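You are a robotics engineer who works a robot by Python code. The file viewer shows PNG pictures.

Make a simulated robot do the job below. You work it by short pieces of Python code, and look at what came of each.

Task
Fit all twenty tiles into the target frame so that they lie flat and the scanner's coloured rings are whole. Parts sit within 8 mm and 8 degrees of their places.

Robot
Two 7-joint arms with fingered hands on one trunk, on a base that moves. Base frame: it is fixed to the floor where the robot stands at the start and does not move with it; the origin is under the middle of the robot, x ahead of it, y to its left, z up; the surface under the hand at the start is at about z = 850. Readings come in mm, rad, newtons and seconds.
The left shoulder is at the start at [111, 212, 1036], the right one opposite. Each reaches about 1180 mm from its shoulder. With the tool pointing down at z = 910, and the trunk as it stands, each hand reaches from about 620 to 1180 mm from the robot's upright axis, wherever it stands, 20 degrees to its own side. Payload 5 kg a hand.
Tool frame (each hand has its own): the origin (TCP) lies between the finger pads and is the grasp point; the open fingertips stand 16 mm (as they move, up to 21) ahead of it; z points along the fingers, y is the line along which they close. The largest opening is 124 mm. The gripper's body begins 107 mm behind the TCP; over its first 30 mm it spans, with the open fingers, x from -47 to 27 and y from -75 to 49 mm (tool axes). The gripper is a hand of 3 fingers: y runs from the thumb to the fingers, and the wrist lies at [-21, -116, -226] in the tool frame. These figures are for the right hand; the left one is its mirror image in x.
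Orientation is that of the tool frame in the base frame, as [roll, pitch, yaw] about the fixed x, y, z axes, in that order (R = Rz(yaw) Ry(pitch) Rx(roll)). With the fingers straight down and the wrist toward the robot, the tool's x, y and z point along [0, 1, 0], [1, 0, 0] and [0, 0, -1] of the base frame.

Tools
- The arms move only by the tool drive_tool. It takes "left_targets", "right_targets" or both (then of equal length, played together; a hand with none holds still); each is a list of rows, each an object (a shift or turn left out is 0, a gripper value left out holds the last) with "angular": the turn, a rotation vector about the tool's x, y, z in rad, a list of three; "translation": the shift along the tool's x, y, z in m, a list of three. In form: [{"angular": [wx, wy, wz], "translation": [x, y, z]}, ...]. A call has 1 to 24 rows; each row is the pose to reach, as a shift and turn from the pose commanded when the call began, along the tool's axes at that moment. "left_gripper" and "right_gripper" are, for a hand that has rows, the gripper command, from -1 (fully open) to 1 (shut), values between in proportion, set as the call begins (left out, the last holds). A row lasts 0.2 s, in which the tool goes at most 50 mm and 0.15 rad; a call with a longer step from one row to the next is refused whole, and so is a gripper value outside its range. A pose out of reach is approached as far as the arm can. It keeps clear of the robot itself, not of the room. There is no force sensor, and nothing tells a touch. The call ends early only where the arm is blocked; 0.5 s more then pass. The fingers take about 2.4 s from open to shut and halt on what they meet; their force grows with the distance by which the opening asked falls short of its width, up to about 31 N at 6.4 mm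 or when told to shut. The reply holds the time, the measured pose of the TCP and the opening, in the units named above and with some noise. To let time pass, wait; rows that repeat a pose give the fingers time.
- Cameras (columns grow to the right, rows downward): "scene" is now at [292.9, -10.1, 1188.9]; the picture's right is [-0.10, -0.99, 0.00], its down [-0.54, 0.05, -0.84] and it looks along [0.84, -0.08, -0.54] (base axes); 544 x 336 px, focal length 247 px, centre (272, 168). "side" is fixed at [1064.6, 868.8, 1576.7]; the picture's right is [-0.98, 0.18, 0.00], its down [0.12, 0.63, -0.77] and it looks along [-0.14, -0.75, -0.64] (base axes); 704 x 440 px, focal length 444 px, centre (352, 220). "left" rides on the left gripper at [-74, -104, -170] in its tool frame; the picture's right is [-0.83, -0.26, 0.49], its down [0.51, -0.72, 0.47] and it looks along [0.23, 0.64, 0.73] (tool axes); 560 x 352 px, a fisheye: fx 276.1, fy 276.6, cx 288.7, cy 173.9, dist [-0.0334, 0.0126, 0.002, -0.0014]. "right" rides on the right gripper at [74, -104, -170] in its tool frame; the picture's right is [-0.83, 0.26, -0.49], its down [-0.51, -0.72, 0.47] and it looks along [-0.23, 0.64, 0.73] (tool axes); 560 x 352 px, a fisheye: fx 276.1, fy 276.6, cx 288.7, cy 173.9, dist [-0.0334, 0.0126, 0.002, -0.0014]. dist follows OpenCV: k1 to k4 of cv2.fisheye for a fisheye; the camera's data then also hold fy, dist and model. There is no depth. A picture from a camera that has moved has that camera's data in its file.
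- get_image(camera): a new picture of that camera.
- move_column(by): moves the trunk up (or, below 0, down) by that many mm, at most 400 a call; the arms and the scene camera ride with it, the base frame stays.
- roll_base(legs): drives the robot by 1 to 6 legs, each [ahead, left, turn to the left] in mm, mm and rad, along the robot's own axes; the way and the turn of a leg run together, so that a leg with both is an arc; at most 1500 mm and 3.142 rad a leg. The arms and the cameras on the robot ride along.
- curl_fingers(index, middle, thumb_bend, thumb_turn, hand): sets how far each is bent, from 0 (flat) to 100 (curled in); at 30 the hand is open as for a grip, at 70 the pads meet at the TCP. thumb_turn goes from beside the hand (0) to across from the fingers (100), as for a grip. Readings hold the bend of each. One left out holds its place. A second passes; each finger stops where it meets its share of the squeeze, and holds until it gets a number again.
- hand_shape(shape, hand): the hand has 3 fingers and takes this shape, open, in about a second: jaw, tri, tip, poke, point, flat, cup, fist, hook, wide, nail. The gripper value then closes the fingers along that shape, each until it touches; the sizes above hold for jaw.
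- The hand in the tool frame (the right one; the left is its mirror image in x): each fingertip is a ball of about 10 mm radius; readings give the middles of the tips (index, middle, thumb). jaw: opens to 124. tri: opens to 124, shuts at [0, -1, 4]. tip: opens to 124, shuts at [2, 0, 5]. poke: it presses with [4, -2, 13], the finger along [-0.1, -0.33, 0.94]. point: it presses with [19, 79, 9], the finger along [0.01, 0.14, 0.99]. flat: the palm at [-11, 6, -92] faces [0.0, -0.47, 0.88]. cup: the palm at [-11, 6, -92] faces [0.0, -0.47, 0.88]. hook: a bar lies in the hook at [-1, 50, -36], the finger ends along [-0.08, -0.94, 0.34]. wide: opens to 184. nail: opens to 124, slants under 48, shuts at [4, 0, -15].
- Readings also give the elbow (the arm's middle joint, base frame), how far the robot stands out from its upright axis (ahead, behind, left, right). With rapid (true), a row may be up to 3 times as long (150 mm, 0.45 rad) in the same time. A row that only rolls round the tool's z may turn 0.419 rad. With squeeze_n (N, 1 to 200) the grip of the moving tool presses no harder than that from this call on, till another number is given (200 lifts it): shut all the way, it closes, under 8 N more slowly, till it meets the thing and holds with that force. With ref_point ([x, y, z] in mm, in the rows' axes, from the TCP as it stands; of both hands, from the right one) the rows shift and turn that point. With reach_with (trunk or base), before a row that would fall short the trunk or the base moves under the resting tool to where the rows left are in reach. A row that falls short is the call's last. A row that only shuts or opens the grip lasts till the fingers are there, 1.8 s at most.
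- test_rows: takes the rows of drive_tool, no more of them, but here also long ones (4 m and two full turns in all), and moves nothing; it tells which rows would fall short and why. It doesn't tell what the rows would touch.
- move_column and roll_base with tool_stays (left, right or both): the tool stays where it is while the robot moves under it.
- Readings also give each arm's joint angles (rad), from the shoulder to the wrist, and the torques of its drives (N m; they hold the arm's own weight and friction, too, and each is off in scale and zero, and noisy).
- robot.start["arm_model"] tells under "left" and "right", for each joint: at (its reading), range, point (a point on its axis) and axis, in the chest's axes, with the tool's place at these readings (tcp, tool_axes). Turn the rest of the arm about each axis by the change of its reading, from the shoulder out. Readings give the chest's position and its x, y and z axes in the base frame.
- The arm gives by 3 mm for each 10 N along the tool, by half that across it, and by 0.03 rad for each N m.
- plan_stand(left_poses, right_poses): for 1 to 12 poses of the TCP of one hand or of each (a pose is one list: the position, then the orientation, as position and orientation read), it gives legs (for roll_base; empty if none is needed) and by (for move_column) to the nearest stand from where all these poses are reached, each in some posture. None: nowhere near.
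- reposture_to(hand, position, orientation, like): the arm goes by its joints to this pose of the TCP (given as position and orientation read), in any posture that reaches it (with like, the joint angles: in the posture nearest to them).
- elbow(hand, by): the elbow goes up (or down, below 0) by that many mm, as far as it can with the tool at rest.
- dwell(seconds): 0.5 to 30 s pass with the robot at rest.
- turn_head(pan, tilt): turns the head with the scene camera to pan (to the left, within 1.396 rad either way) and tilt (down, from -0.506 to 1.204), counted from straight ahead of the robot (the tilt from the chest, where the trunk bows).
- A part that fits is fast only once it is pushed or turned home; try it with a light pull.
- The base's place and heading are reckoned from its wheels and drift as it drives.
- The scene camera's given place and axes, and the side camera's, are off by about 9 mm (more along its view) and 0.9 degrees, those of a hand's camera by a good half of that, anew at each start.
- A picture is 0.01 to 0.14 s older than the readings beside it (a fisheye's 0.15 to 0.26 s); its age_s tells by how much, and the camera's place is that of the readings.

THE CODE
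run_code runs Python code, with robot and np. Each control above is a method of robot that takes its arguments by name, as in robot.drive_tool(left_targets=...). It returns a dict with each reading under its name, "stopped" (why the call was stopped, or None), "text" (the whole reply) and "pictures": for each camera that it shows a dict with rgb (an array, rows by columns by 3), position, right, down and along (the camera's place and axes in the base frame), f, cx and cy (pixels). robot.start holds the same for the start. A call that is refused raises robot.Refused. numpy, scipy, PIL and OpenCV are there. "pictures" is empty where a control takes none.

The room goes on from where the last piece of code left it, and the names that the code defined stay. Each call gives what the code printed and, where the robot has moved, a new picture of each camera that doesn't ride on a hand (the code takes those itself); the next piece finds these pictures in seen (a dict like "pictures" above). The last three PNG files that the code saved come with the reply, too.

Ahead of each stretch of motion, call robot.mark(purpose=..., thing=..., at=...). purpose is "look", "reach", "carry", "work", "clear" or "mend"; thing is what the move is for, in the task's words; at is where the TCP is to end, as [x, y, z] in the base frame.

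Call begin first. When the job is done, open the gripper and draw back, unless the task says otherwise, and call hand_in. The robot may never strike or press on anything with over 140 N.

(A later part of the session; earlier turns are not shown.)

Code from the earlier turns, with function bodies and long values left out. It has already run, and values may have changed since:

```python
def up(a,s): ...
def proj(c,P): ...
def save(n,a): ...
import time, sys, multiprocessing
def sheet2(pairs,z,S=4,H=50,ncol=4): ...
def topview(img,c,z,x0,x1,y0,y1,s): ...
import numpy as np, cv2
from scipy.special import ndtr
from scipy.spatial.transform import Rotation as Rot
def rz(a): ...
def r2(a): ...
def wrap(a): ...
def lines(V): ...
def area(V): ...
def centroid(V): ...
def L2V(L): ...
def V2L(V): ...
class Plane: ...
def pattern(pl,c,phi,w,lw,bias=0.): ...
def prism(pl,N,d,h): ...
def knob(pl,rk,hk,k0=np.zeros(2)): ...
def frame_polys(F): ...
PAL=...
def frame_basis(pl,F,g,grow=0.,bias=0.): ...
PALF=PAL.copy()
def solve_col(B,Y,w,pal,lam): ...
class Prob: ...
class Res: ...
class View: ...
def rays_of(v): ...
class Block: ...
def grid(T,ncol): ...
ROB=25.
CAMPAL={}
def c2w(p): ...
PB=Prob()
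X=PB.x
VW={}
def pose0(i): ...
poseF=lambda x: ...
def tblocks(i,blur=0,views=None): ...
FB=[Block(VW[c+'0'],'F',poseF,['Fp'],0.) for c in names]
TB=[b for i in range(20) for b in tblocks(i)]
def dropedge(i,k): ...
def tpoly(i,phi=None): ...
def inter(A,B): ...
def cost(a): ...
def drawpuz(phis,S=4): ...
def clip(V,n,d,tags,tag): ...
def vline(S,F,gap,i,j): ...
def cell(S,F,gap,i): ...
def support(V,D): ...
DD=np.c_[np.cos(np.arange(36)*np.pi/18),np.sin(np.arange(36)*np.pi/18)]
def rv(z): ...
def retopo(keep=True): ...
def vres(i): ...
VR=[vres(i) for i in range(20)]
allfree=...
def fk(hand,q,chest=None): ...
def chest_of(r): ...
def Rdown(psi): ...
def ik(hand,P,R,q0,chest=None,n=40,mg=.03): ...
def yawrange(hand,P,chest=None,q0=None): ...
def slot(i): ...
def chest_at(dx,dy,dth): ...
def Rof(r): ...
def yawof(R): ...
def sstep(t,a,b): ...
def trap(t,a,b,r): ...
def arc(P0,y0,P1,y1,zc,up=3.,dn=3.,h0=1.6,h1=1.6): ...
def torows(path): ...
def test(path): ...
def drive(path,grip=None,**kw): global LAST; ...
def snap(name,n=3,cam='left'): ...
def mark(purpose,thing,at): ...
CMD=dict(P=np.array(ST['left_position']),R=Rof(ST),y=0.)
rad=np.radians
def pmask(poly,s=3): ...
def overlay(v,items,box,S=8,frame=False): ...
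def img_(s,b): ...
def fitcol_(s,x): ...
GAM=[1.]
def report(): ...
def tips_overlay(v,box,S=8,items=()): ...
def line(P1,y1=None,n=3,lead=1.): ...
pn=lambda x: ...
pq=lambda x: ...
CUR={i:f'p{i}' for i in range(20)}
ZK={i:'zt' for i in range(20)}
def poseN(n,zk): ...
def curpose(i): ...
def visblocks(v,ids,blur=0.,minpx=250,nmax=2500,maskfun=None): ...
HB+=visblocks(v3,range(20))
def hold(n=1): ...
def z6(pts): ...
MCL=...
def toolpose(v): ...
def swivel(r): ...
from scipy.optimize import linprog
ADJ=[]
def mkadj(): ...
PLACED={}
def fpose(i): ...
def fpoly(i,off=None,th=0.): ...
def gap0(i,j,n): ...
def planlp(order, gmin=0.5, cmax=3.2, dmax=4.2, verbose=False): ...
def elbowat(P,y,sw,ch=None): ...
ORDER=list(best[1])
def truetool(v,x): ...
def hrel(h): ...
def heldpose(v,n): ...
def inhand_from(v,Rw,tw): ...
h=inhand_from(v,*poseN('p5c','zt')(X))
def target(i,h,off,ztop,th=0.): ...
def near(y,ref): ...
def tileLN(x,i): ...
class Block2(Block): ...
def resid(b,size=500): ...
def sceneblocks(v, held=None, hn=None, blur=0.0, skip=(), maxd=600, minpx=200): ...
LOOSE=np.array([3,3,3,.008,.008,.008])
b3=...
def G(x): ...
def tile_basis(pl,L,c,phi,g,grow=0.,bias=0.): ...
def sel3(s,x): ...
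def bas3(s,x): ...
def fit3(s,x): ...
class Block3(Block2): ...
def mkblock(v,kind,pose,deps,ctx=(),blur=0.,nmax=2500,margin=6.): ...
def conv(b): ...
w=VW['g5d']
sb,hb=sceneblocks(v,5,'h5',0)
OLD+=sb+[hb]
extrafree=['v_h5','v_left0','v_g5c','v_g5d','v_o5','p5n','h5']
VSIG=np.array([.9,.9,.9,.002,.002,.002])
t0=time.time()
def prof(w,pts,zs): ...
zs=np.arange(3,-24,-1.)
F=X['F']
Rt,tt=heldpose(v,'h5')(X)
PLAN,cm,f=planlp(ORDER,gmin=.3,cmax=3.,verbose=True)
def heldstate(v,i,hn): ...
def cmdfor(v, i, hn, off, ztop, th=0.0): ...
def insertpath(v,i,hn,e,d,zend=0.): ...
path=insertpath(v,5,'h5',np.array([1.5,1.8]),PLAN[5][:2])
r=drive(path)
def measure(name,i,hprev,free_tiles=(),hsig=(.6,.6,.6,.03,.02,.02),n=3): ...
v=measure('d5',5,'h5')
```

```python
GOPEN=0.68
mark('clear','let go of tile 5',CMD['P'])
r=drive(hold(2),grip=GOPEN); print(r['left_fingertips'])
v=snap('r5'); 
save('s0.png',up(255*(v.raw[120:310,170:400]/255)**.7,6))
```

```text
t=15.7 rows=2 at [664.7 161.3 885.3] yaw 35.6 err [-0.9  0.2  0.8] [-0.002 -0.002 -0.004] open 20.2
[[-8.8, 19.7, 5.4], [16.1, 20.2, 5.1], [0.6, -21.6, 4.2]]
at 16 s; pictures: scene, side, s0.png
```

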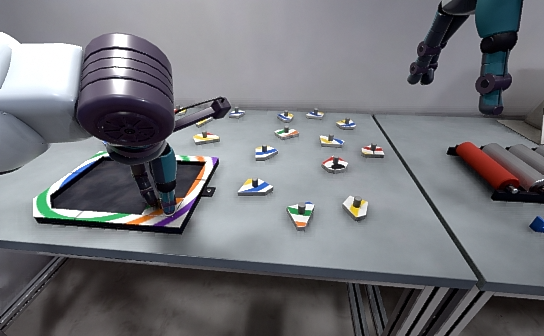

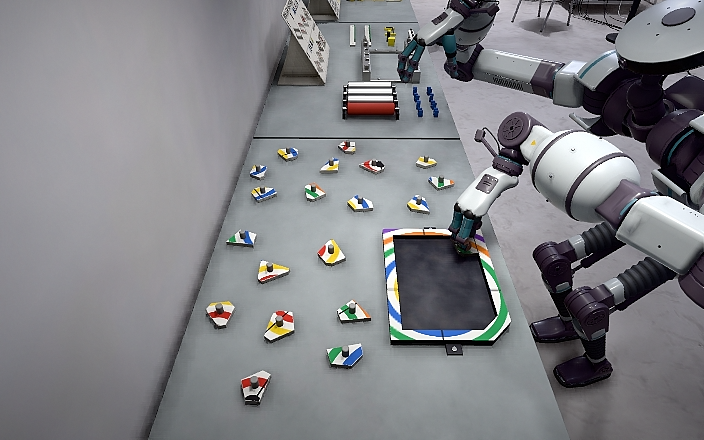

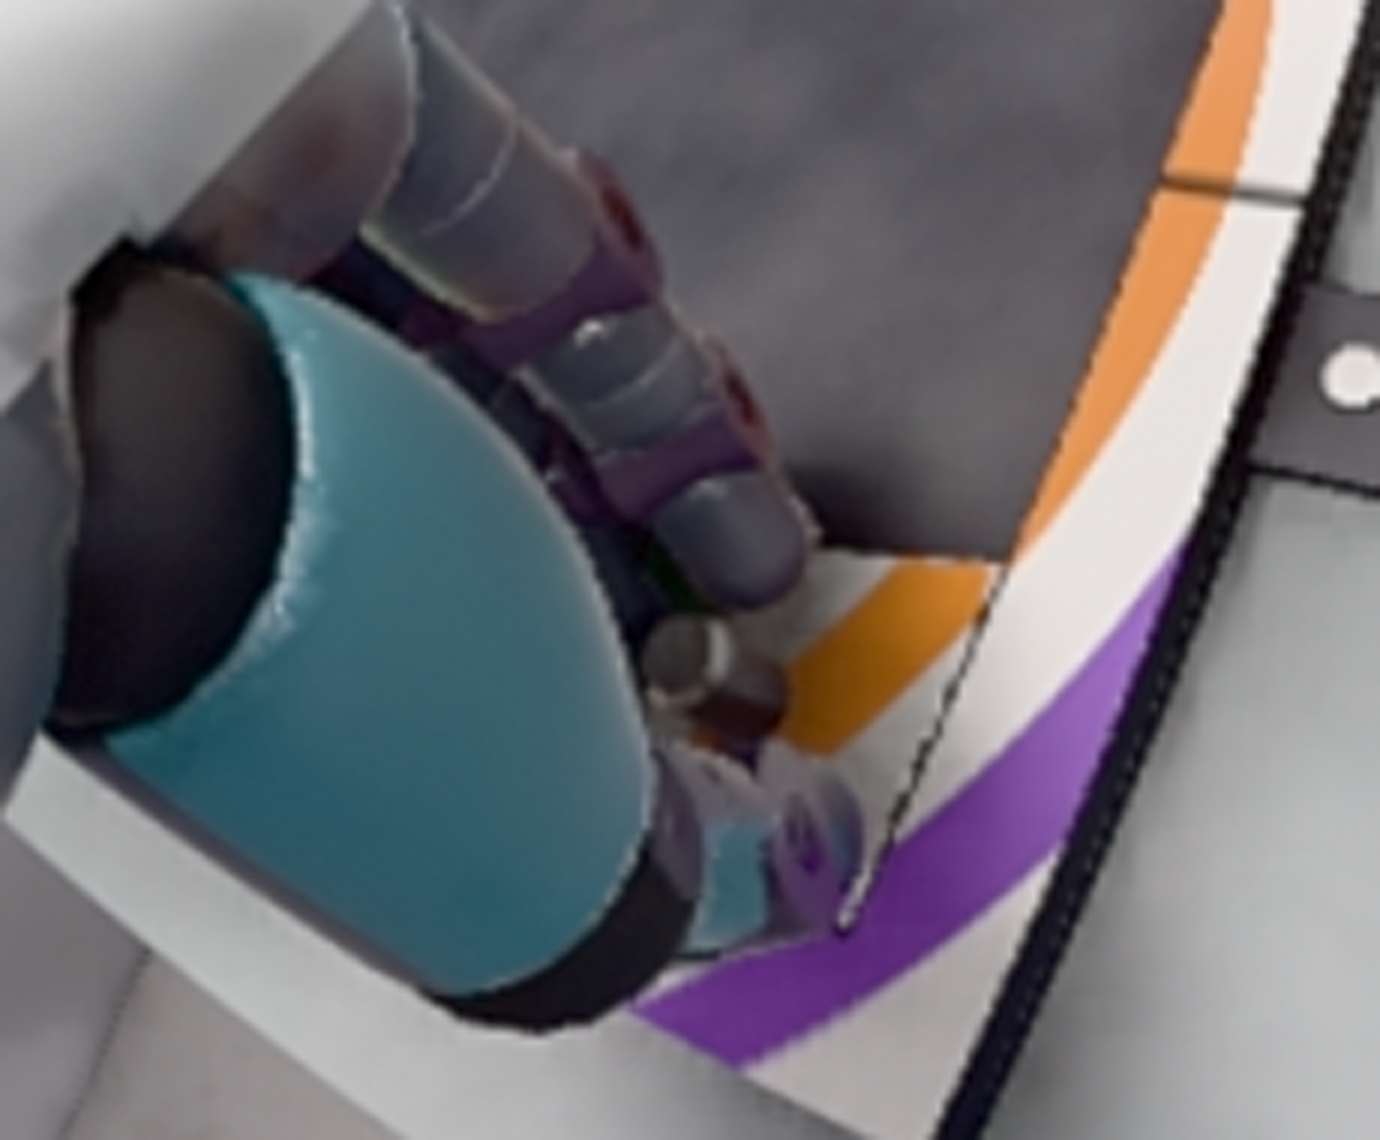

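```python
def z6b(pts): return [((170+a/6)*3,(120+b/6)*3) for a,b in pts]
MOP=pmask([(0,490),(90,510),(160,530),(280,435),(440,370),(590,295),(670,300),(725,355)]+z6b([(545,115),(600,135),(665,230),(690,300),(740,340),(795,440),(830,530),(815,600),(770,620),(690,612),(655,620),(650,700),(680,735),(760,725),(845,755),(878,820),(870,890),(835,945),(700,975),(640,1020),(545,1048),(430,1015)])+[(535,745),(450,905),(380,958),(320,980),(280,1056),(0,1056)])
v.mask&=MOP
def setplaced(i,k,th):
    n=f'f{i}'; PB.add(n,[k[0],k[1],th],[.05,.05,.001],[2,2,.04]); CUR[i]=n; ZK[i]='zf'; PLACED[i]=True
Rt,tt=heldpose(VW['d5'],'h_d5')(X); setplaced(5,tt,np.arctan2(Rt[1,0],Rt[0,0]))
PB.prior['v_r5']=(np.zeros(6),LOOSE); PB.prior['zf']=(np.array([864.]),np.array([3.]))
for bl in (2,0):
    sb,_=sceneblocks(v,blur=bl); PB.solve(sb,['v_r5'],4)
print(PB.solve(sb,['v_r5','f5','zf'],6),X['v_r5'],X['zf'],PB.sd('zf'))
def showplaced(ids=None):
    print(' '.join(f"{i}:({(fpose(i)[0]+X[f'c{i}'])[0]:.1f},{(fpose(i)[0]+X[f'c{i}'])[1]:.1f},{np.degrees(fpose(i)[1]):.1f})" for i in (ids or PLACED)))
showplaced()
save('s0.png',resid([b for b in sb if b.kind==5][0],400))
def knobclear(i,y,others):
    k=slot(i); tips=np.array([[-8.8,19.7],[16.1,20.2],[.6,-21.6],[-9,30],[16,30]])-[3.8,1.6]; W=k+tips@Rdown(y)[:2,:2].T
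    if not others: return 30.
    D=np.linalg.norm(W[:,None]-np.array([slot(j) for j in others])[None],axis=2)-17; D[3:]+=5; return D.min()
for n,i in enumerate(ORDER):
    print(i,'turn',round(np.degrees(wrap(X['Fp'][2]-X[CUR[i]][2]))),' '.join(f'{knobclear(i,rad(y),ORDER[:n]):3.0f}' for y in range(-150,121,15)))
print(list(range(-150,121,15)))
```

```text
8.845791844726698 [-0.32  -0.378  0.624 -0.001 -0.001  0.001] [865.011] [0.611]
5:(-0.8,-1.0,-0.1)
5 turn 0  30  30  30  30  30  30  30  30  30  30  30  30  30  30  30  30  30  30  30
9 turn -102  27  23  21  23  24  21  22  26  29  34  40  40  34  29  25  24  25  28  33
18 turn 77   3   7  10  15  21  25  19  13   8   5   5   9  14  20  26  26  21  15  10
10 turn 52   4  10  16  17  11   5   0  -3  -1   3   9  15  21  19  13   7   2  -1  -5
12 turn 56  12  15  19  25  30  27  21  16  13  12  14  18  23  29  35  29  23  18  14
17 turn -98 119 118 120 119 118 119 123 126 131 136 133 128 124 121 121 122 125 129 135
14 turn -51   9  11  15  20  26  32  27  21  16  12   8   6  10   9   6   9  12  16  22
6 turn 56  24  19  16  16  17  22  25  29  33  32  26  21  18  14  13  16  15  13  15
13 turn 116  54  58  62  66  71  69  63  59  56  55  57  60  65  70  76  71  65  61  58
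2 turn 38  14  19  25  31  25  20  15  12  12   8   9  12   8   8  12  16  17  14  10
3 turn 112  23  17  11   7   6   7  11  17  23  29  25  19  14   9   6   3   6   7   3
4 turn -83   6   5  10   7   5   9  12  16  22  27  23  17  12   8   8  10  15  21  27
7 turn 105   7   4   1   3   6   1   2   6   7   9  14  19  16  10   5   3   4   8   6
8 turn 63  16  15  19  16  15  12   9   6   9  10   6   8  12  15  18  20  24  20  15
1 turn -120  10  11  15  17  16  18  15  13  13  13  10   7  10  10   7   9  13  14  11
19 turn 160   8   5   1   2   7   1   1   5   8  13  11   8   9  11   6   3   3   5  10
0 turn -64   2   5  -0   0  -1   2   7  13  19  15   9   5   2   2  -1  -3   2  -0  -4
15 turn 101  13  10   6   7   7   3   3   5  10  16  18  21  20  14   9   5   2   0   5
16 turn -1   6   8  13  12  13  17  21  18  12   8   5   3   8   5   3   6  10  14  19
11 turn 153  11  15  19  19  15  14  15  18  15  13  14  17  22  21  17  14  11  13  14
[-150, -135, -120, -105, -90, -75, -60, -45, -30, -15, 0, 15, 30, 45, 60, 75, 90, 105, 120]
at 16 s; pictures: s0.png
```

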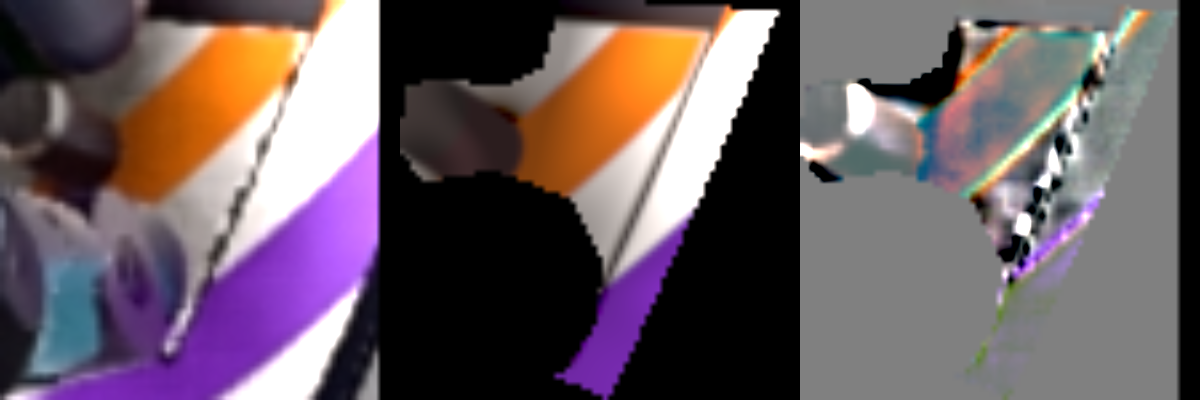

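```python
X['zf'][0]=X['Fp'][3]; PB.prior['zf']=(X['zf'].copy(),np.array([.3]))
rt=r'''
KT=np.array([3.8,1.5,21.0]); MID=np.array([2,2,2,.005,.005,.005]); CNT={}; KEEP=[]
def uname(p): CNT[p]=CNT.get(p,0)+1; return p+('' if CNT[p]==1 else '_'+str(CNT[p]))
def turn(i): return wrap(X['Fp'][2]-X[CUR[i]][2])
def hoverpose(i,y,dz=27): return np.r_[X[CUR[i]][:2],X[ZK[i]][0]+dz]-Rdown(y)@KT
def checked(path):
    for k in range(0,len(path),24):
        part=path[:k+24]; part=part if len(part)<=24 else [part[int(j)] for j in np.linspace(0,len(part)-1,24)]
        t=test(part)
        if not t.startswith('every row is in reach'): print(t); raise RuntimeError('not in reach')
    return path
def look(name,i=None,mask=None,n=3):
    v=snap(uname(name),n); v.mask&=MOP if mask is None else mask; vn='v_'+v.name; PB.prior[vn]=(np.zeros(6),MID)
    for bl in (2,0):
        sb,_=sceneblocks(v,blur=bl); PB.solve(sb,[vn],4)
    if i is not None:
        PB.prior[CUR[i]]=(X[CUR[i]].copy(),np.array([1,1,.02])); PB.solve(sb,[vn,CUR[i]],4)
    v.sb=sb; R,t=truetool(v,X); KEEP.append(v)
    print(v.name,'true-cmd',(t-CMD['P']).round(1),'true-read',(t-v.read['left_position']).round(1),'rms',' '.join(f'{b.kind}:{b.rms:.0f}' for b in sb),'elbow',v.read['left_elbow'])
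    return v
def reach(i,ydeg,zc=935,purpose='reach'):
    y=np.radians(ydeg); P=hoverpose(i,y); path=arc(CMD['P'],CMD['y'],P,y,zc,up=3.,dn=3.,h0=1.9,h1=.8); path+=[path[-1]]
    checked(path); mark(purpose,f'knob of tile {i}',P); drive(path)
    v=look(f'hov{i}',i); b=[b for b in v.sb if b.kind==i]
    if not b or b[0].rms>17: raise RuntimeError('tile not where expected')
    return v
def grasp(i,v,purpose='reach'):
    R,t=truetool(v,X); k=curpose(i)(X)[1]; P=CMD['P']+(k-R@KT-t); P0=CMD['P'].copy(); y=CMD['y']
    path=[(np.r_[(P0+(P-P0)*a)[:2],P0[2]+(P[2]-P0[2])*b],y) for a,b in [(.7,.2),(1,.55),(1,.82),(1,.96),(1,1)]]
    mark(purpose,f'knob of tile {i}',P); drive(path)
    w=look(f'pre{i}',None,n=2); b=[b for b in w.sb if b.kind==i]; R,t=truetool(w,X); kt=R.T@(k-t); print('  knob in tool',kt.round(1))
    if not b or b[0].rms>27 or np.linalg.norm((kt-KT)[:2])>4.5: raise RuntimeError('tile not between the fingers')
    r=drive(hold(1),grip=1,squeeze_n=10); print('  tips',r['left_fingertips'])
    c=snap(uname(f'cl{i}')); c.mask&=MCL; vn='v_'+c.name; PB.prior[vn]=(X['v_'+w.name].copy(),np.array([.6,.6,.6,.002,.002,.002])); X[vn][:]=X['v_'+w.name]
    sb=sceneblocks(c,skip=[i])[0]
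    if sb: PB.solve(sb,[vn],4)
    hn='h_'+c.name; h=inhand_from(c,*curpose(i)(X)); h[:2]=KT[:2]; h0=h.copy(); best=None
    for dy in (0,.1,-.1):
        PB.add(hn,h0+[0,0,0,dy,0,0],[.05,.05,.05,.001,.001,.001],[.7,.7,.4,.15,.01,.01],h0)
        for bl in (2,0):
            hb=mkblock(c,i,heldpose(c,hn),[hn],(),bl,4000,4.); PB.solve([hb],[hn],5)
        if best is None or hb.rms<best[0]-.2: best=(hb.rms,X[hn].copy(),PB.sd(hn))
    X[hn][:]=best[1]; c.hb,c.hn=hb,hn; hb.select(X); hb.fitcol(X)
    print('  in hand',X[hn],'sd',best[2],'turned',round(np.degrees(X[hn][3]-h0[3]),1),'rms',round(hb.rms,1))
    if r['left_opening']>8 or best[0]>27: raise RuntimeError('grip doubtful')
    return c
def measure(name,i,hprev,mode='behind',hsig=(.6,.6,.4,.03,.012,.012),n=3,nb=True):
    v=snap(uname(name),n); v.mask&=MCL; vn='v_'+v.name; PB.prior[vn]=(np.zeros(6),MID); hn='h_'+v.name
    PB.add(hn,X[hprev],[.05,.05,.05,.001,.001,.001],hsig)
    for bl in (2,0):
        sb,hb=sceneblocks(v,i,hn,bl,maxd=480); PB.solve(sb,[vn],4)
    fr=[CUR[b.kind] for b in sb if b.kind in PLACED]
    if nb and fr:
        for f in fr: PB.prior[f]=(X[f].copy(),np.array([.4,.4,.008]))
        PB.solve(sb,[vn]+fr,3)
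    for bl in (1.5,0):
        hb=mkblock(v,i,heldpose(v,hn),[hn],[('F',poseF,mode)]+[(j,curpose(j),mode) for j in PLACED if j!=i],bl,4000,4.); PB.solve([hb],[hn],5)
    o,z,a=heldstate(v,i,hn); v.sb,v.hb,v.hn=sb,hb,hn; R,t=truetool(v,X); KEEP.append(v)
    print(v.name,'off',o.round(2),'ztop',round(z,2),'yaw',round(np.degrees(a),2),'| h',X[hn],'sd yaw',round(np.degrees(PB.sd(hn)[3]),2),'rms',round(hb.rms,1),'\n   true-cmd',(t-CMD['P']).round(1),'true-read',(t-v.read['left_position']).round(1),' '.join(f'{b.kind}:{b.rms:.0f}' for b in sb))
    return v
def replan(verbose=False):
    global PLAN
    todo=[i for i in ORDER if i not in PLACED]; PLAN,cm,f=planlp(todo,gmin=GMIN,cmax=3.,verbose=verbose); return cm
def carry(i,c,zc=942):
    cm=replan(); P,y=target(i,X[c.hn],PLAN[i][2:4],X['zf'][0]+12+7); y=CMD['y']+wrap(y-CMD['y']-turn(i))+turn(i)
    print('  plan',PLAN[i].round(1),'least clearance to come',round(cm,2))
    path=arc(CMD['P'],CMD['y'],P,y,zc,up=3.,dn=3.,h0=1.5,h1=1.6); path+=[path[-1]]
    checked(path); mark('carry',f'tile {i} to its place in the frame',P); r=drive(path); print('  tips',r['left_fingertips'],'elbow',r['left_elbow'])
    v=measure(f'ov{i}',i,c.hn)
    if v.hb.rms>30: raise RuntimeError('held tile unclear')
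    return v
def insert(i,v,zend=0.,extra=(0,0)):
    cm=replan(); e,d=PLAN[i][2:4],PLAN[i][:2]+extra; o,z,a=heldstate(v,i,v.hn); zf=X['zf'][0]; print('  plan',PLAN[i].round(1),round(cm,2))
    pts=[(o+(e-o)*.9,z-1.5),(e,zf+13.5),(e,zf+7),(e,zf+2.5),(e+(d-e)*.6,zf+1.),(d,zf+zend),(d,zf+zend)]
    path=[cmdfor(v,i,v.hn,q,zz) for q,zz in pts]; mark('carry',f'tile {i} down into its place',path[-1][0]); r=drive(path); print('  tips',r['left_fingertips'])
    return measure(f'dn{i}',i,v.hn,'level')
def release(i,v):
    mark('clear',f'let go of tile {i}',CMD['P']); r=drive(hold(1),grip=GOPEN)
    Rt,tt=heldpose(v,v.hn)(X); setplaced(i,tt,np.arctan2(Rt[1,0],Rt[0,0])); w=look(f'rel{i}',i); showplaced(); return w
def pic(v,i=None,box=(200,140,420,320),S=5):
    it=[(j,curpose(j)(X),(255,0,255)) for j in PLACED]
    if i is not None: it.append((i,heldpose(v,v.hn)(X)) if hasattr(v,'hn') else (i,curpose(i)(X)))
    raw=v.raw; v.raw=255*(raw/255)**.75; im=overlay(v,it,box,S); v.raw=raw; return im
'''
open('rt.py','w').write(rt); exec(rt); GMIN=.3
v=reach(9,67)
save('s0.png',pic(v,9))
```

```text
t=19.0 rows=15 at [994.4 403.8 907. ] yaw 67.0 err [-0.8 -0.5 -0.8] [ 0.     0.002 -0.003] open 20.0
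hov9 true-cmd [-0.3  4.3  0.3] true-read [0.5 4.8 1. ] rms F:8 0:9 1:7 2:8 9:17 10:12 elbow [513.6, 457.8, 1107.2]
Traceback (most recent call last):
  File "code41", line 88, in <module>
    v=reach(9,67)
RuntimeError: tile not where expected
at 19 s; pictures: scene, side
```

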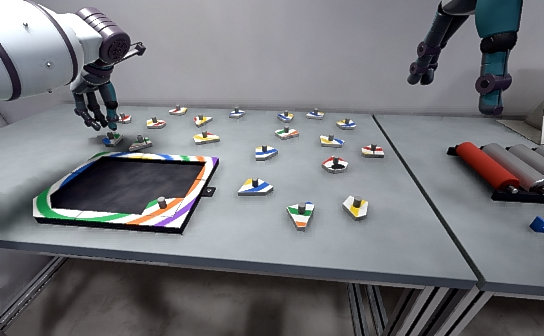

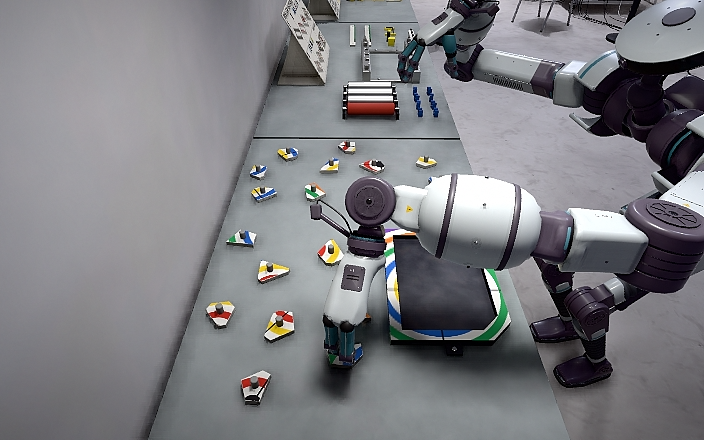

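```python
v=VW['hov9']; print(X['v_hov9'],X['p9'],PB.prior['p9'][0])
save('s0.png',overlay(v,[(b.kind,curpose(b.kind)(X)) for b in v.sb if b.kind!='F'],(0,0,560,352),3,frame=True))
save('s1.png',resid([b for b in v.sb if b.kind==9][0],400))
```

```text
[-0.563 -2.203  1.63   0.001  0.001 -0.   ] [991.343 406.625   1.595] [991.438 406.671   1.592]
at 19 s; pictures: s0.png, s1.png
```

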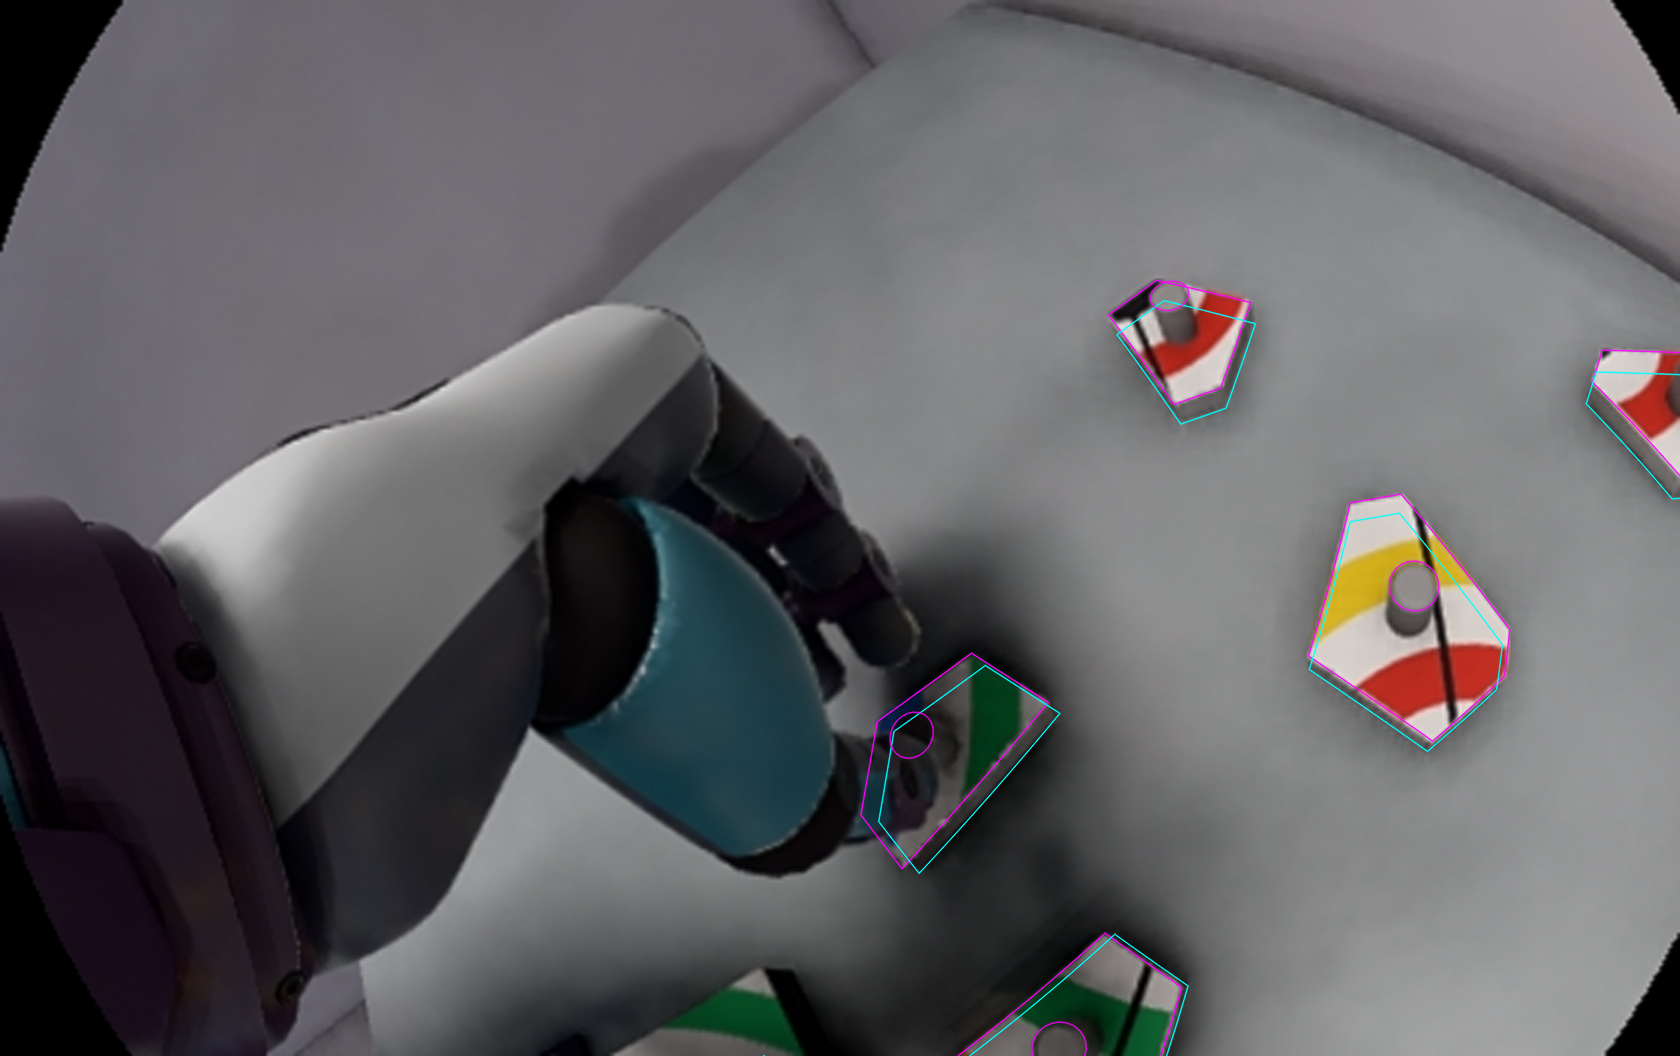

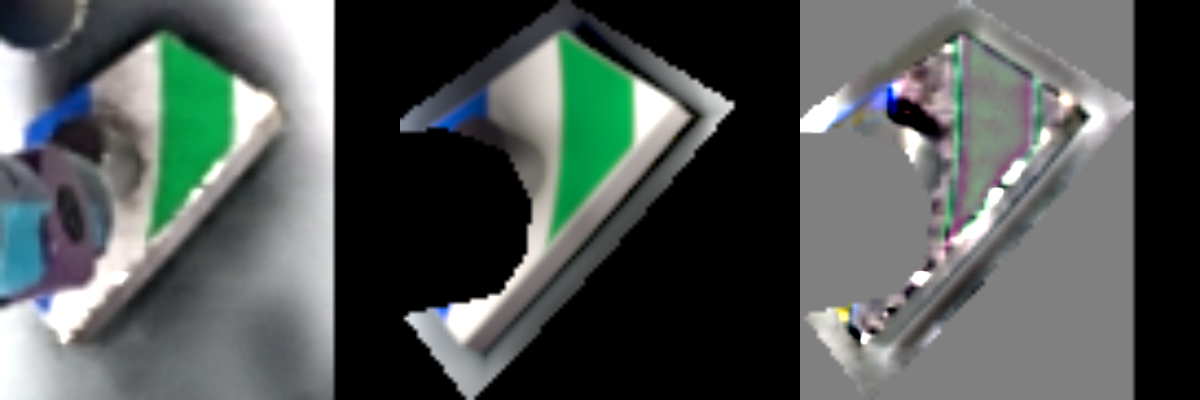

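```python
for n in ['left0','h5','g5','g5c','g5d','c5','o5','d5','r5','hov9']:
    w=VW[n]; R,t=toolpose(w); Rt,tt=truetool(w,X); print(n,w.read['clock'],w.info['age_s'],'cam-read',(t-w.read['left_position']).round(1),Rot.from_matrix(R@Rof(w.read).T).as_rotvec().round(4),'vis-cam',(tt-t).round(1),Rot.from_matrix(Rt@R.T).as_rotvec().round(4))
r=robot.test_rows(left_targets=torows(hold(1))); print({k:v for k,v in r.items() if k!='pictures'})
```

```text
left0 0.0 0.216 cam-read [-0.   1.2  0. ] [-0.001  0.    -0.   ] vis-cam [ 0.  -0.  -1.1] [-0.     0.    -0.001]
h5 3.3 0.218 cam-read [1.  0.5 0.7] [-0.001 -0.    -0.002] vis-cam [-1.5  1.2 -0.7] [-0.001  0.006  0.004]
g5 4.5 0.212 cam-read [ 0.1  0.8 -1.5] [-0.    -0.002 -0.002] vis-cam [ 0.8 -1.4  1.7] [ 0.001 -0.002 -0.002]
g5c 5.1 0.222 cam-read [ 0.2  0.8 -1.6] [-0.    -0.001 -0.002] vis-cam [-0.2 -0.5  0.6] [0.001 0.    0.   ]
g5d 7.1 0.197 cam-read [-0.9 -1.1  0.4] [0.001 0.001 0.002] vis-cam [-0.   0.9 -0.3] [-0.002  0.     0.001]
c5 9.0 0.198 cam-read [-0.9 -1.2  0.4] [0.001 0.    0.002] vis-cam [ 0.1  1.3 -0.5] [-0.002 -0.     0.001]
o5 12.5 0.217 cam-read [-0.5  0.8 -0.4] [0.002 0.    0.   ] vis-cam [ 0.5 -0.4  1.2] [ 0.001 -0.    -0.001]
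d5 14.1 0.202 cam-read [ 1.5  0.1 -0.6] [-0.003  0.001 -0.001] vis-cam [-0.3  2.1  0.1] [ 0.004 -0.    -0.   ]
r5 15.7 0.203 cam-read [ 0.4  1.1 -0.9] [ 0.    -0.001 -0.001] vis-cam [ 0.1  0.9 -0. ] [0.001 0.002 0.   ]
hov9 19.0 0.222 cam-read [-1.3  2.3  0.9] [ 0.002 -0.001  0.001] vis-cam [1.7 2.5 0.1] [ 0.    -0.002 -0.001]
{'stopped': None, 'text': 'every row is in reach\nleft fingertips at the last pose, as now bent (base frame): [[1010.0, 419.0, 901.0], [987.0, 429.0, 902.0], [985.0, 385.0, 903.0]]', 'every row is in reach': '', 'left fingertips at the last pose, as now bent (base frame)': [[1010.0, 419.0, 901.0], [987.0, 429.0, 902.0], [985.0, 385.0, 903.0]]}
at 19 s; pictures: scene, side
```

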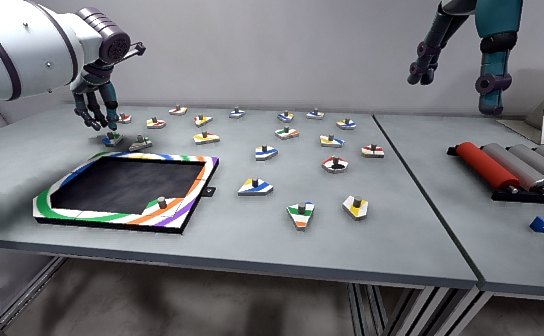

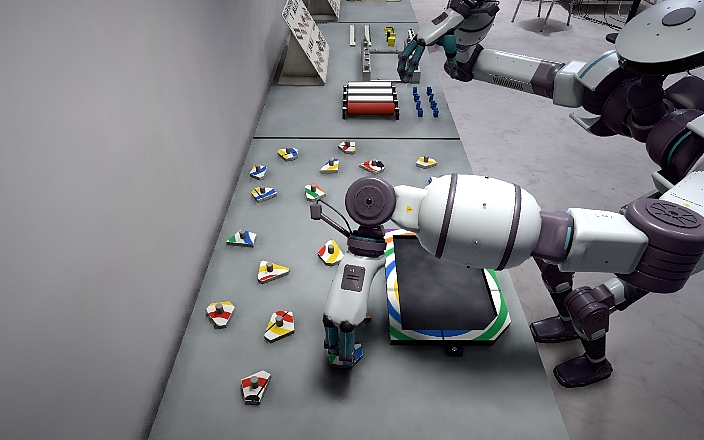

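```python
ERRS=[(rad(-30),np.array([1066.,30]),np.array([.6,-.5,-.8])),(rad(-30),np.array([1010.,-4]),np.array([.2,.5,0])),(rad(35),np.array([669.,167]),np.array([.9,3,-.5])),(rad(35),np.array([665.,161]),np.array([-.4,2.2,-.1])),(rad(67),np.array([994.,404]),np.array([-.3,4.3,.3]))]
def efeat(y,P):
    R=Rdown(y); q=(np.array(P[:2])-[800,150])/300
    return np.c_[np.eye(3)*3,R[:,:2]*2.5,np.eye(3)*q[0],np.eye(3)*q[1]]
def epred(y,P):
    A=np.vstack([efeat(a,b) for a,b,c in ERRS]); e=np.concatenate([c for a,b,c in ERRS])
    return efeat(y,P)@np.linalg.solve(A.T@A+.6*np.eye(A.shape[1]),A.T@e)
rt=rt.replace("P=hoverpose(i,y); path","P=hoverpose(i,y); P=P-epred(y,P); path").replace("b[0].rms>17","b[0].rms>24")
rt=rt.replace("    print('  plan',PLAN[i].round(1),'least","    P=P-epred(y,P); print('  plan',PLAN[i].round(1),'least")
rt=rt.replace("v=look(f'hov{i}',i); b=","v=look(f'hov{i}',i); ERRS.append((y,P[:2],truetool(v,X)[1]-P)); b=")
rt=rt.replace("    v=measure(f'ov{i}',i,c.hn)\n","    v=measure(f'ov{i}',i,c.hn); ERRS.append((y,P[:2],truetool(v,X)[1]-P))\n")
rt=rt.replace("; CNT={}; KEEP=[]","")
exec(rt)
c=grasp(9,v)
save('s0.png',resid(c.hb,300))
v=carry(9,c)
save('s1.png',pic(v,9)); save('s2.png',resid(v.hb,300))
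```

```text
t=20.1 rows=5 at [994.5 399.4 879.7] yaw 67.0 err [-1.   0.7 -1. ] [-0.001  0.002 -0.002] open 20.0
pre9 true-cmd [-1.   3.5  0.3] true-read [0.  2.9 1.3] rms F:9 0:9 1:7 2:9 9:17 10:15 elbow [514.7, 459.3, 1096.4]
  knob in tool [ 3.4  2.5 21.1]
t=21.3 rows=1 at [994.5 399.4 879.7] yaw 67.0 err [-1.5 -0.3 -1. ] [ 0.001  0.001 -0.003] open 4.5
  tips [[-9.2, 8.9, 5.3], [15.9, 12.5, 4.2], [0.3, -11.6, 3.2]]
  in hand [ 5.072  0.608 19.837  0.404  0.002 -0.004] sd [0.106 0.181 0.34  0.005 0.007 0.007] turned -1.5 rms 18.3
  plan [-1.6 -1.6  0.3  1.3  3. ] least clearance to come 3.0
t=25.1 rows=18 at [669.7 230.3 904.1] yaw -33.9 err [ 0.6  0.3 -0.5] [0.    0.002 0.003] open 3.5
  tips [[-8.0, 9.1, 5.2], [16.6, 12.5, 4.9], [0.1, -11.0, 2.7]] elbow [303.9, 649.1, 1074.5]
ov9 off [0.81 3.3 ] ztop 886.85 yaw 0.5 | h [ 6.34   1.765 19.71   0.411  0.011 -0.014] sd yaw 0.23 rms 13.5 
   true-cmd [-0.5  1.7  2.5] true-read [-1.1  1.4  3. ] F:7 5:8 17:7 18:7
at 25 s; pictures: scene, side, s0.png, s1.png, s2.png
```

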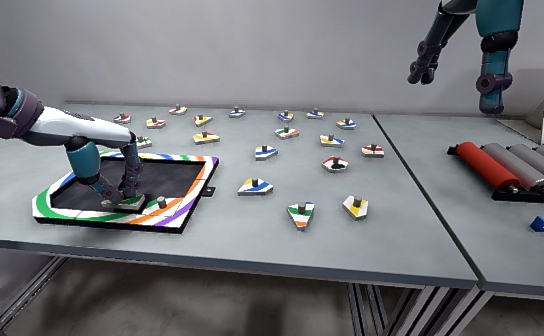

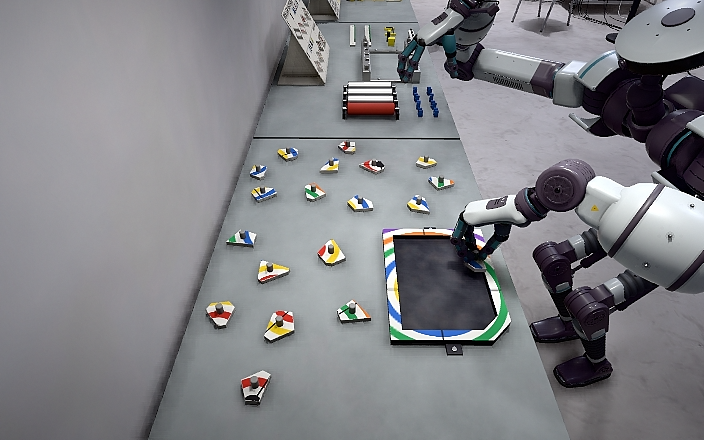

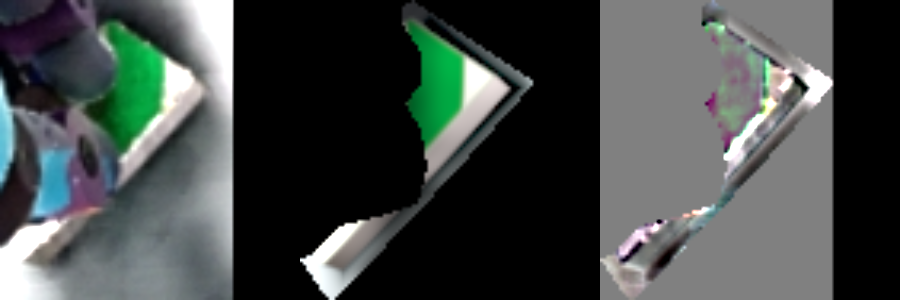

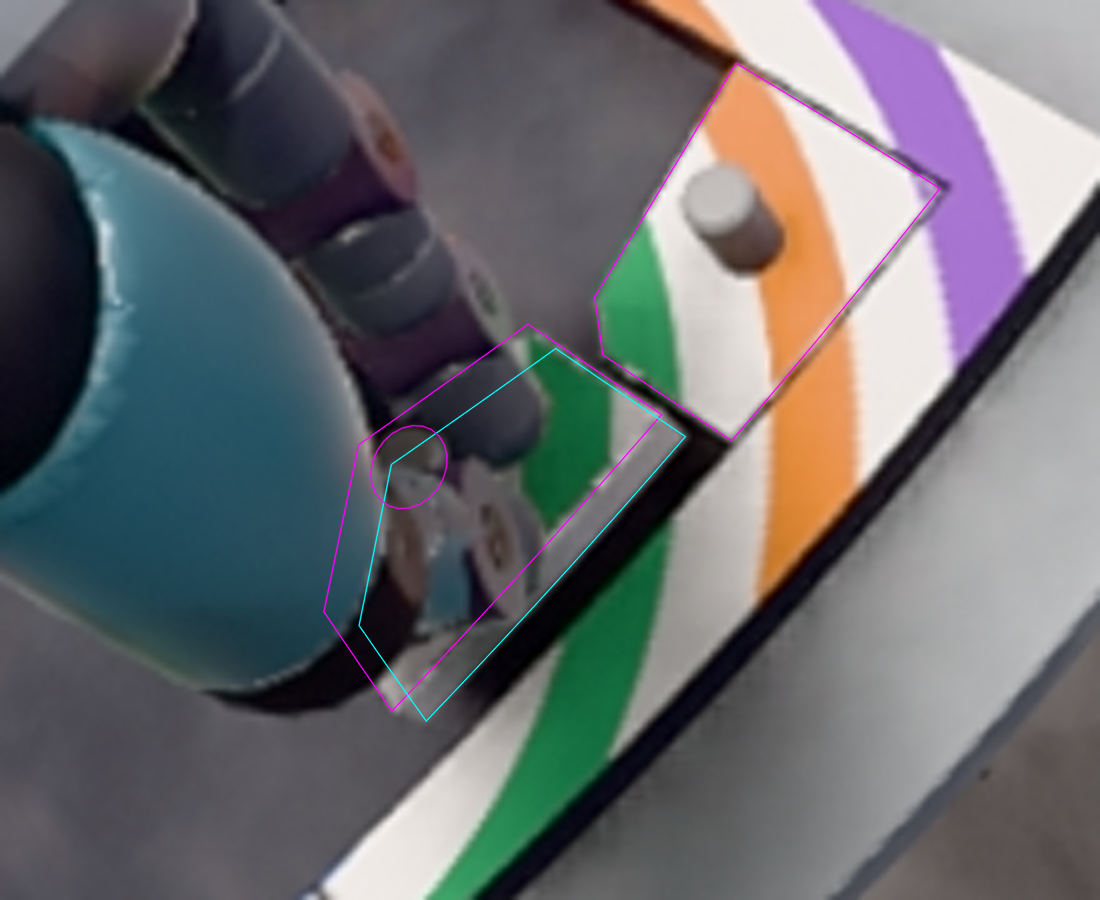

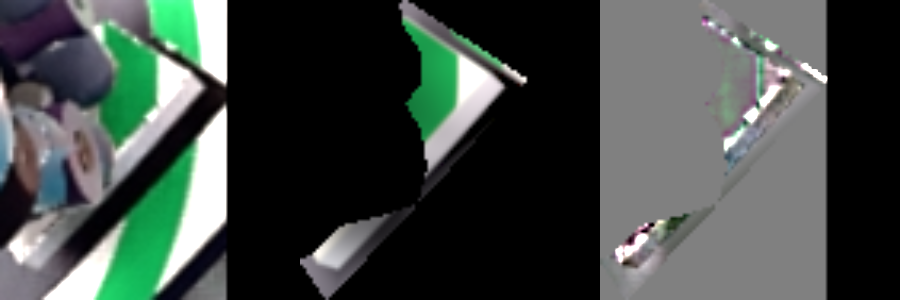

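```python
VSIG=np.array([1.2,1.2,1.2,.002,.002,.002])
def refit(views,iters=3,old=True):
    B=(list(OLD) if old else [])+[b for w in views for b in w.sb]
    fr=list(dict.fromkeys([d for b in B for d in b.deps if not d.startswith('phi') and d not in('v_scene0','v_side0','v_right0')]+['S','gap']+[f'{k}{i}' for i in range(20) for k in 'cL']))
    for w in views: PB.prior['v_'+w.name]=(np.zeros(6),VSIG*w.__dict__.get('loose',1))
    for f in fr:
        if f[0] in 'pf' and f[1].isdigit(): PB.prior[f]=(X[f].copy(),np.array([10,10,.3]))
    t0=time.time(); PB.solve(B,fr,iters,verbose=True,damp=.3,extra=VR+[Res(['zf','Fp'],lambda x:(x['zf']-x['Fp'][3])/.15)]); mkadj(); print(len(B),'blocks',round(time.time()-t0),'s'); report(); print('zf',X['zf'])
PB.prior['zf']=(X['zf'].copy(),np.array([5.]))
w=VW['r5']; w.sb=sceneblocks(w)[0]; KEEP.append(w)
refit([VW[n] for n in ['r5','hov9','pre9','ov9']],4)
for n in ['g5c','g5d','o5','r5','hov9','pre9','ov9']: print(n,X['v_'+n])
showplaced()
```

```text
0 7.72 1.429
1 7.72 0.627
2 7.72 0.284
3 7.72 0.176
135 blocks 66 s
Fp [782.132 290.635  -0.188 864.674] F [-116.596   76.671 -172.085  101.512   35.663   22.245   14.      18.   ] 
g [16.696  1.575 11.798  6.989 18.559  0.549] zt [858.601] gap [0.597 2.743]
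scene [-5.343  8.414  9.817 -0.003 -0.01  -0.005] [ 0.703  0.186 -0.154]
side [-3.464  2.888  2.171  0.002  0.006 -0.   ] [ 0.629  0.139 -0.089]
left [-5.377 -1.61  -3.239  0.003  0.003 -0.001] [ 0.572  0.038 -0.045]
right [ 1.253  4.443 -1.89   0.002 -0.    -0.001] [1.088 0.091 0.048]
zf [864.461]
g5c [ 0.554 -0.653 -0.426 -0.001 -0.    -0.   ]
g5d [-0.368  1.117  0.098  0.     0.    -0.002]
o5 [ 0.393 -0.593 -0.948  0.001 -0.     0.   ]
r5 [ 0.009 -0.124  0.617 -0.001 -0.001  0.001]
hov9 [ 0.048 -1.036  0.82   0.002  0.    -0.001]
pre9 [-0.643 -0.944  0.3    0.    -0.001  0.   ]
ov9 [-0.542 -1.753 -2.566 -0.     0.004  0.002]
5:(-0.7,-0.8,0.1)
at 25 s; pictures: none, as the robot has not moved
```

```python
def planlp(order,gmin=.2,cmax=3.2,dmax=4.3,verbose=False,push=.0):
    # placed tiles come first in the list and may be pushed on (by 'push' mm at most) for the final state only
    allo=[i for i in PLACED]+list(order); n=len(allo); ix={i:7*k for k,i in enumerate(allo)}; N=7*n+1; A=[];b=[]
    def row(d,rhs):
        r=np.zeros(N)
        for k,vv in d: r[k]+=vv
        A.append(r); b.append(rhs)
    for i,j,nn in ADJ:
        g=gap0(i,j,nn); t=lambda q,o,sg:[(ix[q]+o,sg*nn[0]),(ix[q]+o+1,sg*nn[1])] if q in ix else []
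        both=i in PLACED and (j in PLACED or j>=100)
        row(t(i,0,1)+t(j,0,-1),max(g-gmin,0) if both else g-gmin)
        if both: continue
        late=i if (j not in ix or ix[i]>ix[j]) else j; other=j if late==i else i; sg=1 if late==i else -1
        row(t(late,2,sg)+([] if (other in PLACED and late==order[0]) else t(other,0,-sg))+[(ix[late]+4,1)],g)
    c=np.zeros(N); c[-1]=-10; bd=[]
    for i in allo:
        k=ix[i]; P_=i in PLACED; c[k+5]=.5 if P_ else .05; c[k+6]=.03
        if not P_: row([(N-1,1),(k+4,-1)],0); c[k+4]=-1
        for d in DD[::3]: row([(k,d[0]),(k+1,d[1]),(k+5,-1)],0); row([(k+2,d[0]),(k+3,d[1]),(k,-d[0]),(k+1,-d[1]),(k+6,-1)],0)
        bd+=[(None,None)]*4+[(None,cmax),(0,push if P_ else dmax),(0,9)]
    s=linprog(c,A_ub=np.array(A),b_ub=b,bounds=bd+[(None,cmax)])
    if not s.success: return None
    out={i:s.x[ix[i]:ix[i]+5] for i in allo}
    if verbose: print(' | '.join(f'{i} {out[i].round(1).tolist()}' for i in allo))
    return out,s.x[-1],s.fun
todo=[i for i in ORDER if i not in PLACED]
for push in (0,3): print(planlp(todo,.2,3.2,verbose=True,push=push)[1:])
rs=np.random.RandomState(2); best=(planlp(todo,.3,3.2,push=3)[2],todo); t0=time.time()
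while time.time()-t0<70:
    od=list(best[1]); i=od.pop(rs.randint(1,19)); od.insert(rs.randint(1,19),i)
    if max(od.index(18),od.index(10))>min(od.index(k) for k in (0,1,4,6,7,8)): continue
    _,cm,f=planlp(od,.3,3.2,push=3)
    if f<best[0]-1e-6: best=(f,od,cm)
print(best); planlp(best[1],.2,3.2,verbose=True,push=3)[1:]
```

```text
5 [-0.0, -0.0, 0.0, 0.0, 3.2] | 9 [-2.5, -1.4, 0.5, 1.9, 3.2] | 18 [-1.2, -0.7, 1.6, 0.4, 3.2] | 10 [-2.7, -2.4, 2.6, 0.6, 3.2] | 12 [2.5, -2.3, -0.5, 6.4, 3.1] | 17 [-0.6, 2.5, 0.1, -0.5, 3.2] | 14 [-0.7, 2.9, 0.6, -2.4, 3.2] | 6 [-2.5, -1.0, 6.5, 0.2, 3.1] | 13 [0.1, 2.0, -0.5, -0.4, 3.2] | 2 [-0.9, 2.7, -0.0, -3.0, 3.2] | 3 [2.7, 3.4, -0.3, -4.4, 3.2] | 4 [2.6, -1.9, -0.4, 1.8, 3.2] | 7 [-2.1, -0.2, 1.3, 2.4, 3.2] | 8 [0.8, -3.9, 0.7, 1.1, 3.2] | 1 [-1.5, 0.9, 4.4, -6.1, 3.2] | 19 [-2.6, -0.5, 5.6, 3.4, 3.2] | 0 [-2.3, 0.6, 2.6, -1.4, 3.2] | 15 [-3.0, 0.3, 1.1, 0.1, 3.2] | 16 [-0.8, 3.1, 1.4, 1.0, 3.2] | 11 [-0.0, -0.0, -0.4, 0.3, 3.1]
(np.float64(3.126336151237186), -86.28988012967929)
5 [-0.5, -0.5, -0.5, -0.5, 3.2] | 9 [-2.5, -1.9, 0.5, 1.9, 3.2] | 18 [-1.8, -1.0, 1.0, 0.4, 3.2] | 10 [-3.1, -2.4, 2.2, 0.6, 3.2] | 12 [0.6, -2.3, -0.5, 0.7, 3.2] | 17 [-0.3, 2.5, 0.1, -0.5, 3.2] | 14 [-0.6, 3.0, 0.6, -2.1, 3.2] | 6 [-2.5, -1.1, 0.8, 0.3, 3.2] | 13 [-0.1, 1.0, -0.5, -0.4, 3.2] | 2 [-0.5, 2.7, -0.2, -4.2, 3.2] | 3 [2.6, 2.5, -0.3, -5.6, 3.2] | 4 [2.4, -2.4, -0.4, 1.0, 3.2] | 7 [-2.3, -1.0, 1.4, 2.2, 3.2] | 8 [-0.3, -3.5, 0.4, 0.4, 3.2] | 1 [-1.0, 1.0, 3.6, -5.1, 3.2] | 19 [-2.7, -0.7, 5.0, 2.6, 3.2] | 0 [-1.6, 0.5, 2.3, -1.4, 3.2] | 15 [-3.0, -0.7, 1.3, -0.5, 3.2] | 16 [-0.8, 2.9, 1.5, -0.1, 3.2] | 11 [-0.0, -0.0, -0.4, -0.0, 3.2]
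(np.float64(3.2), -87.42566649622887)
(-87.34488245730005, [9, 18, 10, 12, 17, 14, 6, 13, 2, 3, 4, 7, 8, 1, 19, 0, 15, 11, 16], np.float64(3.2))
5 [-0.1, -0.1, -0.1, -0.1, 3.2] | 9 [-2.5, -1.6, 0.5, 1.9, 3.2] | 18 [-1.4, -0.4, 1.5, 0.4, 3.2] | 10 [-3.1, -2.4, 2.2, 0.6, 3.2] | 12 [0.3, -0.9, -0.5, 0.7, 3.2] | 17 [-0.4, 2.5, 0.1, -0.5, 3.2] | 14 [-0.6, 3.0, 0.6, -2.2, 3.2] | 6 [-2.5, -1.2, 5.7, 0.3, 3.2] | 13 [0.1, 2.6, -0.5, -0.4, 3.2] | 2 [-0.6, 2.7, 0.2, -3.0, 3.2] | 3 [2.0, 3.8, -0.3, -5.2, 3.2] | 4 [2.5, -1.5, -0.4, 2.2, 3.2] | 7 [-2.0, -0.4, 1.5, 2.8, 3.2] | 8 [-0.5, -2.0, 0.8, 2.2, 3.2] | 1 [-1.3, 1.3, 3.6, -5.2, 3.2] | 19 [-2.6, -0.7, 5.6, 3.2, 3.2] | 0 [-1.6, 1.2, 2.0, -1.1, 3.2] | 15 [-3.0, 0.1, 2.2, 1.1, 3.2] | 11 [2.0, -2.0, -0.4, 1.2, 3.2] | 16 [-0.0, -0.0, 1.4, 0.8, 3.2]
at 25 s; pictures: none, as the robot has not moved
```

```python
ORDER=[5]+list(best[1]); GMIN=.15
rt=rt.replace("planlp(todo,gmin=GMIN,cmax=3.,verbose=verbose)","planlp(todo,gmin=GMIN,cmax=3.5,verbose=verbose,push=2.)")
rt=rt.replace("h[:2]=KT[:2]; h0","h[:2]=[4.5,1.3]; h[2]-=.2; h0").replace("[.7,.7,.4,.15,.01,.01]","[.8,.8,.1,.15,.008,.008]").replace("hsig=(.6,.6,.4,.03,.012,.012)","hsig=(.8,.8,.15,.03,.012,.012)")
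exec(rt)
R,t=truetool(VW['pre9'],X); kt=R.T@(curpose(9)(X)[1]-t); print(kt)
def refith(v,h0,hsig=(.8,.8,.15,.03,.012,.012)):
    PB.add(v.hn,X[v.hn],[.05,.05,.05,.001,.001,.001],hsig,h0); PB.solve([v.hb],[v.hn],6); o,z,a=heldstate(v,v.hb.kind,v.hn); print(o,z,np.degrees(a),X[v.hn],v.hb.rms)
h0=X[v.hn].copy(); h0[2]=kt[2]-.2; h0[:2]=[4.5,1.3]; h0[4:]=0; refith(v,h0)
v=insert(9,v)
save('s1.png',pic(v,9)); save('s2.png',resid(v.hb,300))
```

```text
[ 2.799  2.837 21.281]
[1.555 3.488] 885.1413514128776 0.520411895227459 [ 6.039  2.764 21.031  0.411  0.013 -0.003] 13.54380800892241
  plan [-2.6 -2.6  0.8  2.2  3.5] 3.5
t=26.7 rows=7 at [664.4 225.2 883.4] yaw -34.4 err [1.7 1.7 0.6] [-0.002  0.001  0.002] open 3.2
  tips [[-7.9, 6.7, 4.3], [16.9, 13.0, 4.5], [0.3, -9.7, 2.9]]
dn9 off [-0.04 -1.65] ztop 862.7 yaw 0.41 | h [ 6.866  3.501 21.014  0.421  0.008 -0.007] sd yaw 0.32 rms 16.4 
   true-cmd [1.6 1.7 0.3] true-read [-0.  -0.1 -0.3] F:7 5:8 14:8 17:7 18:7
at 27 s; pictures: scene, side, s1.png, s2.png
```

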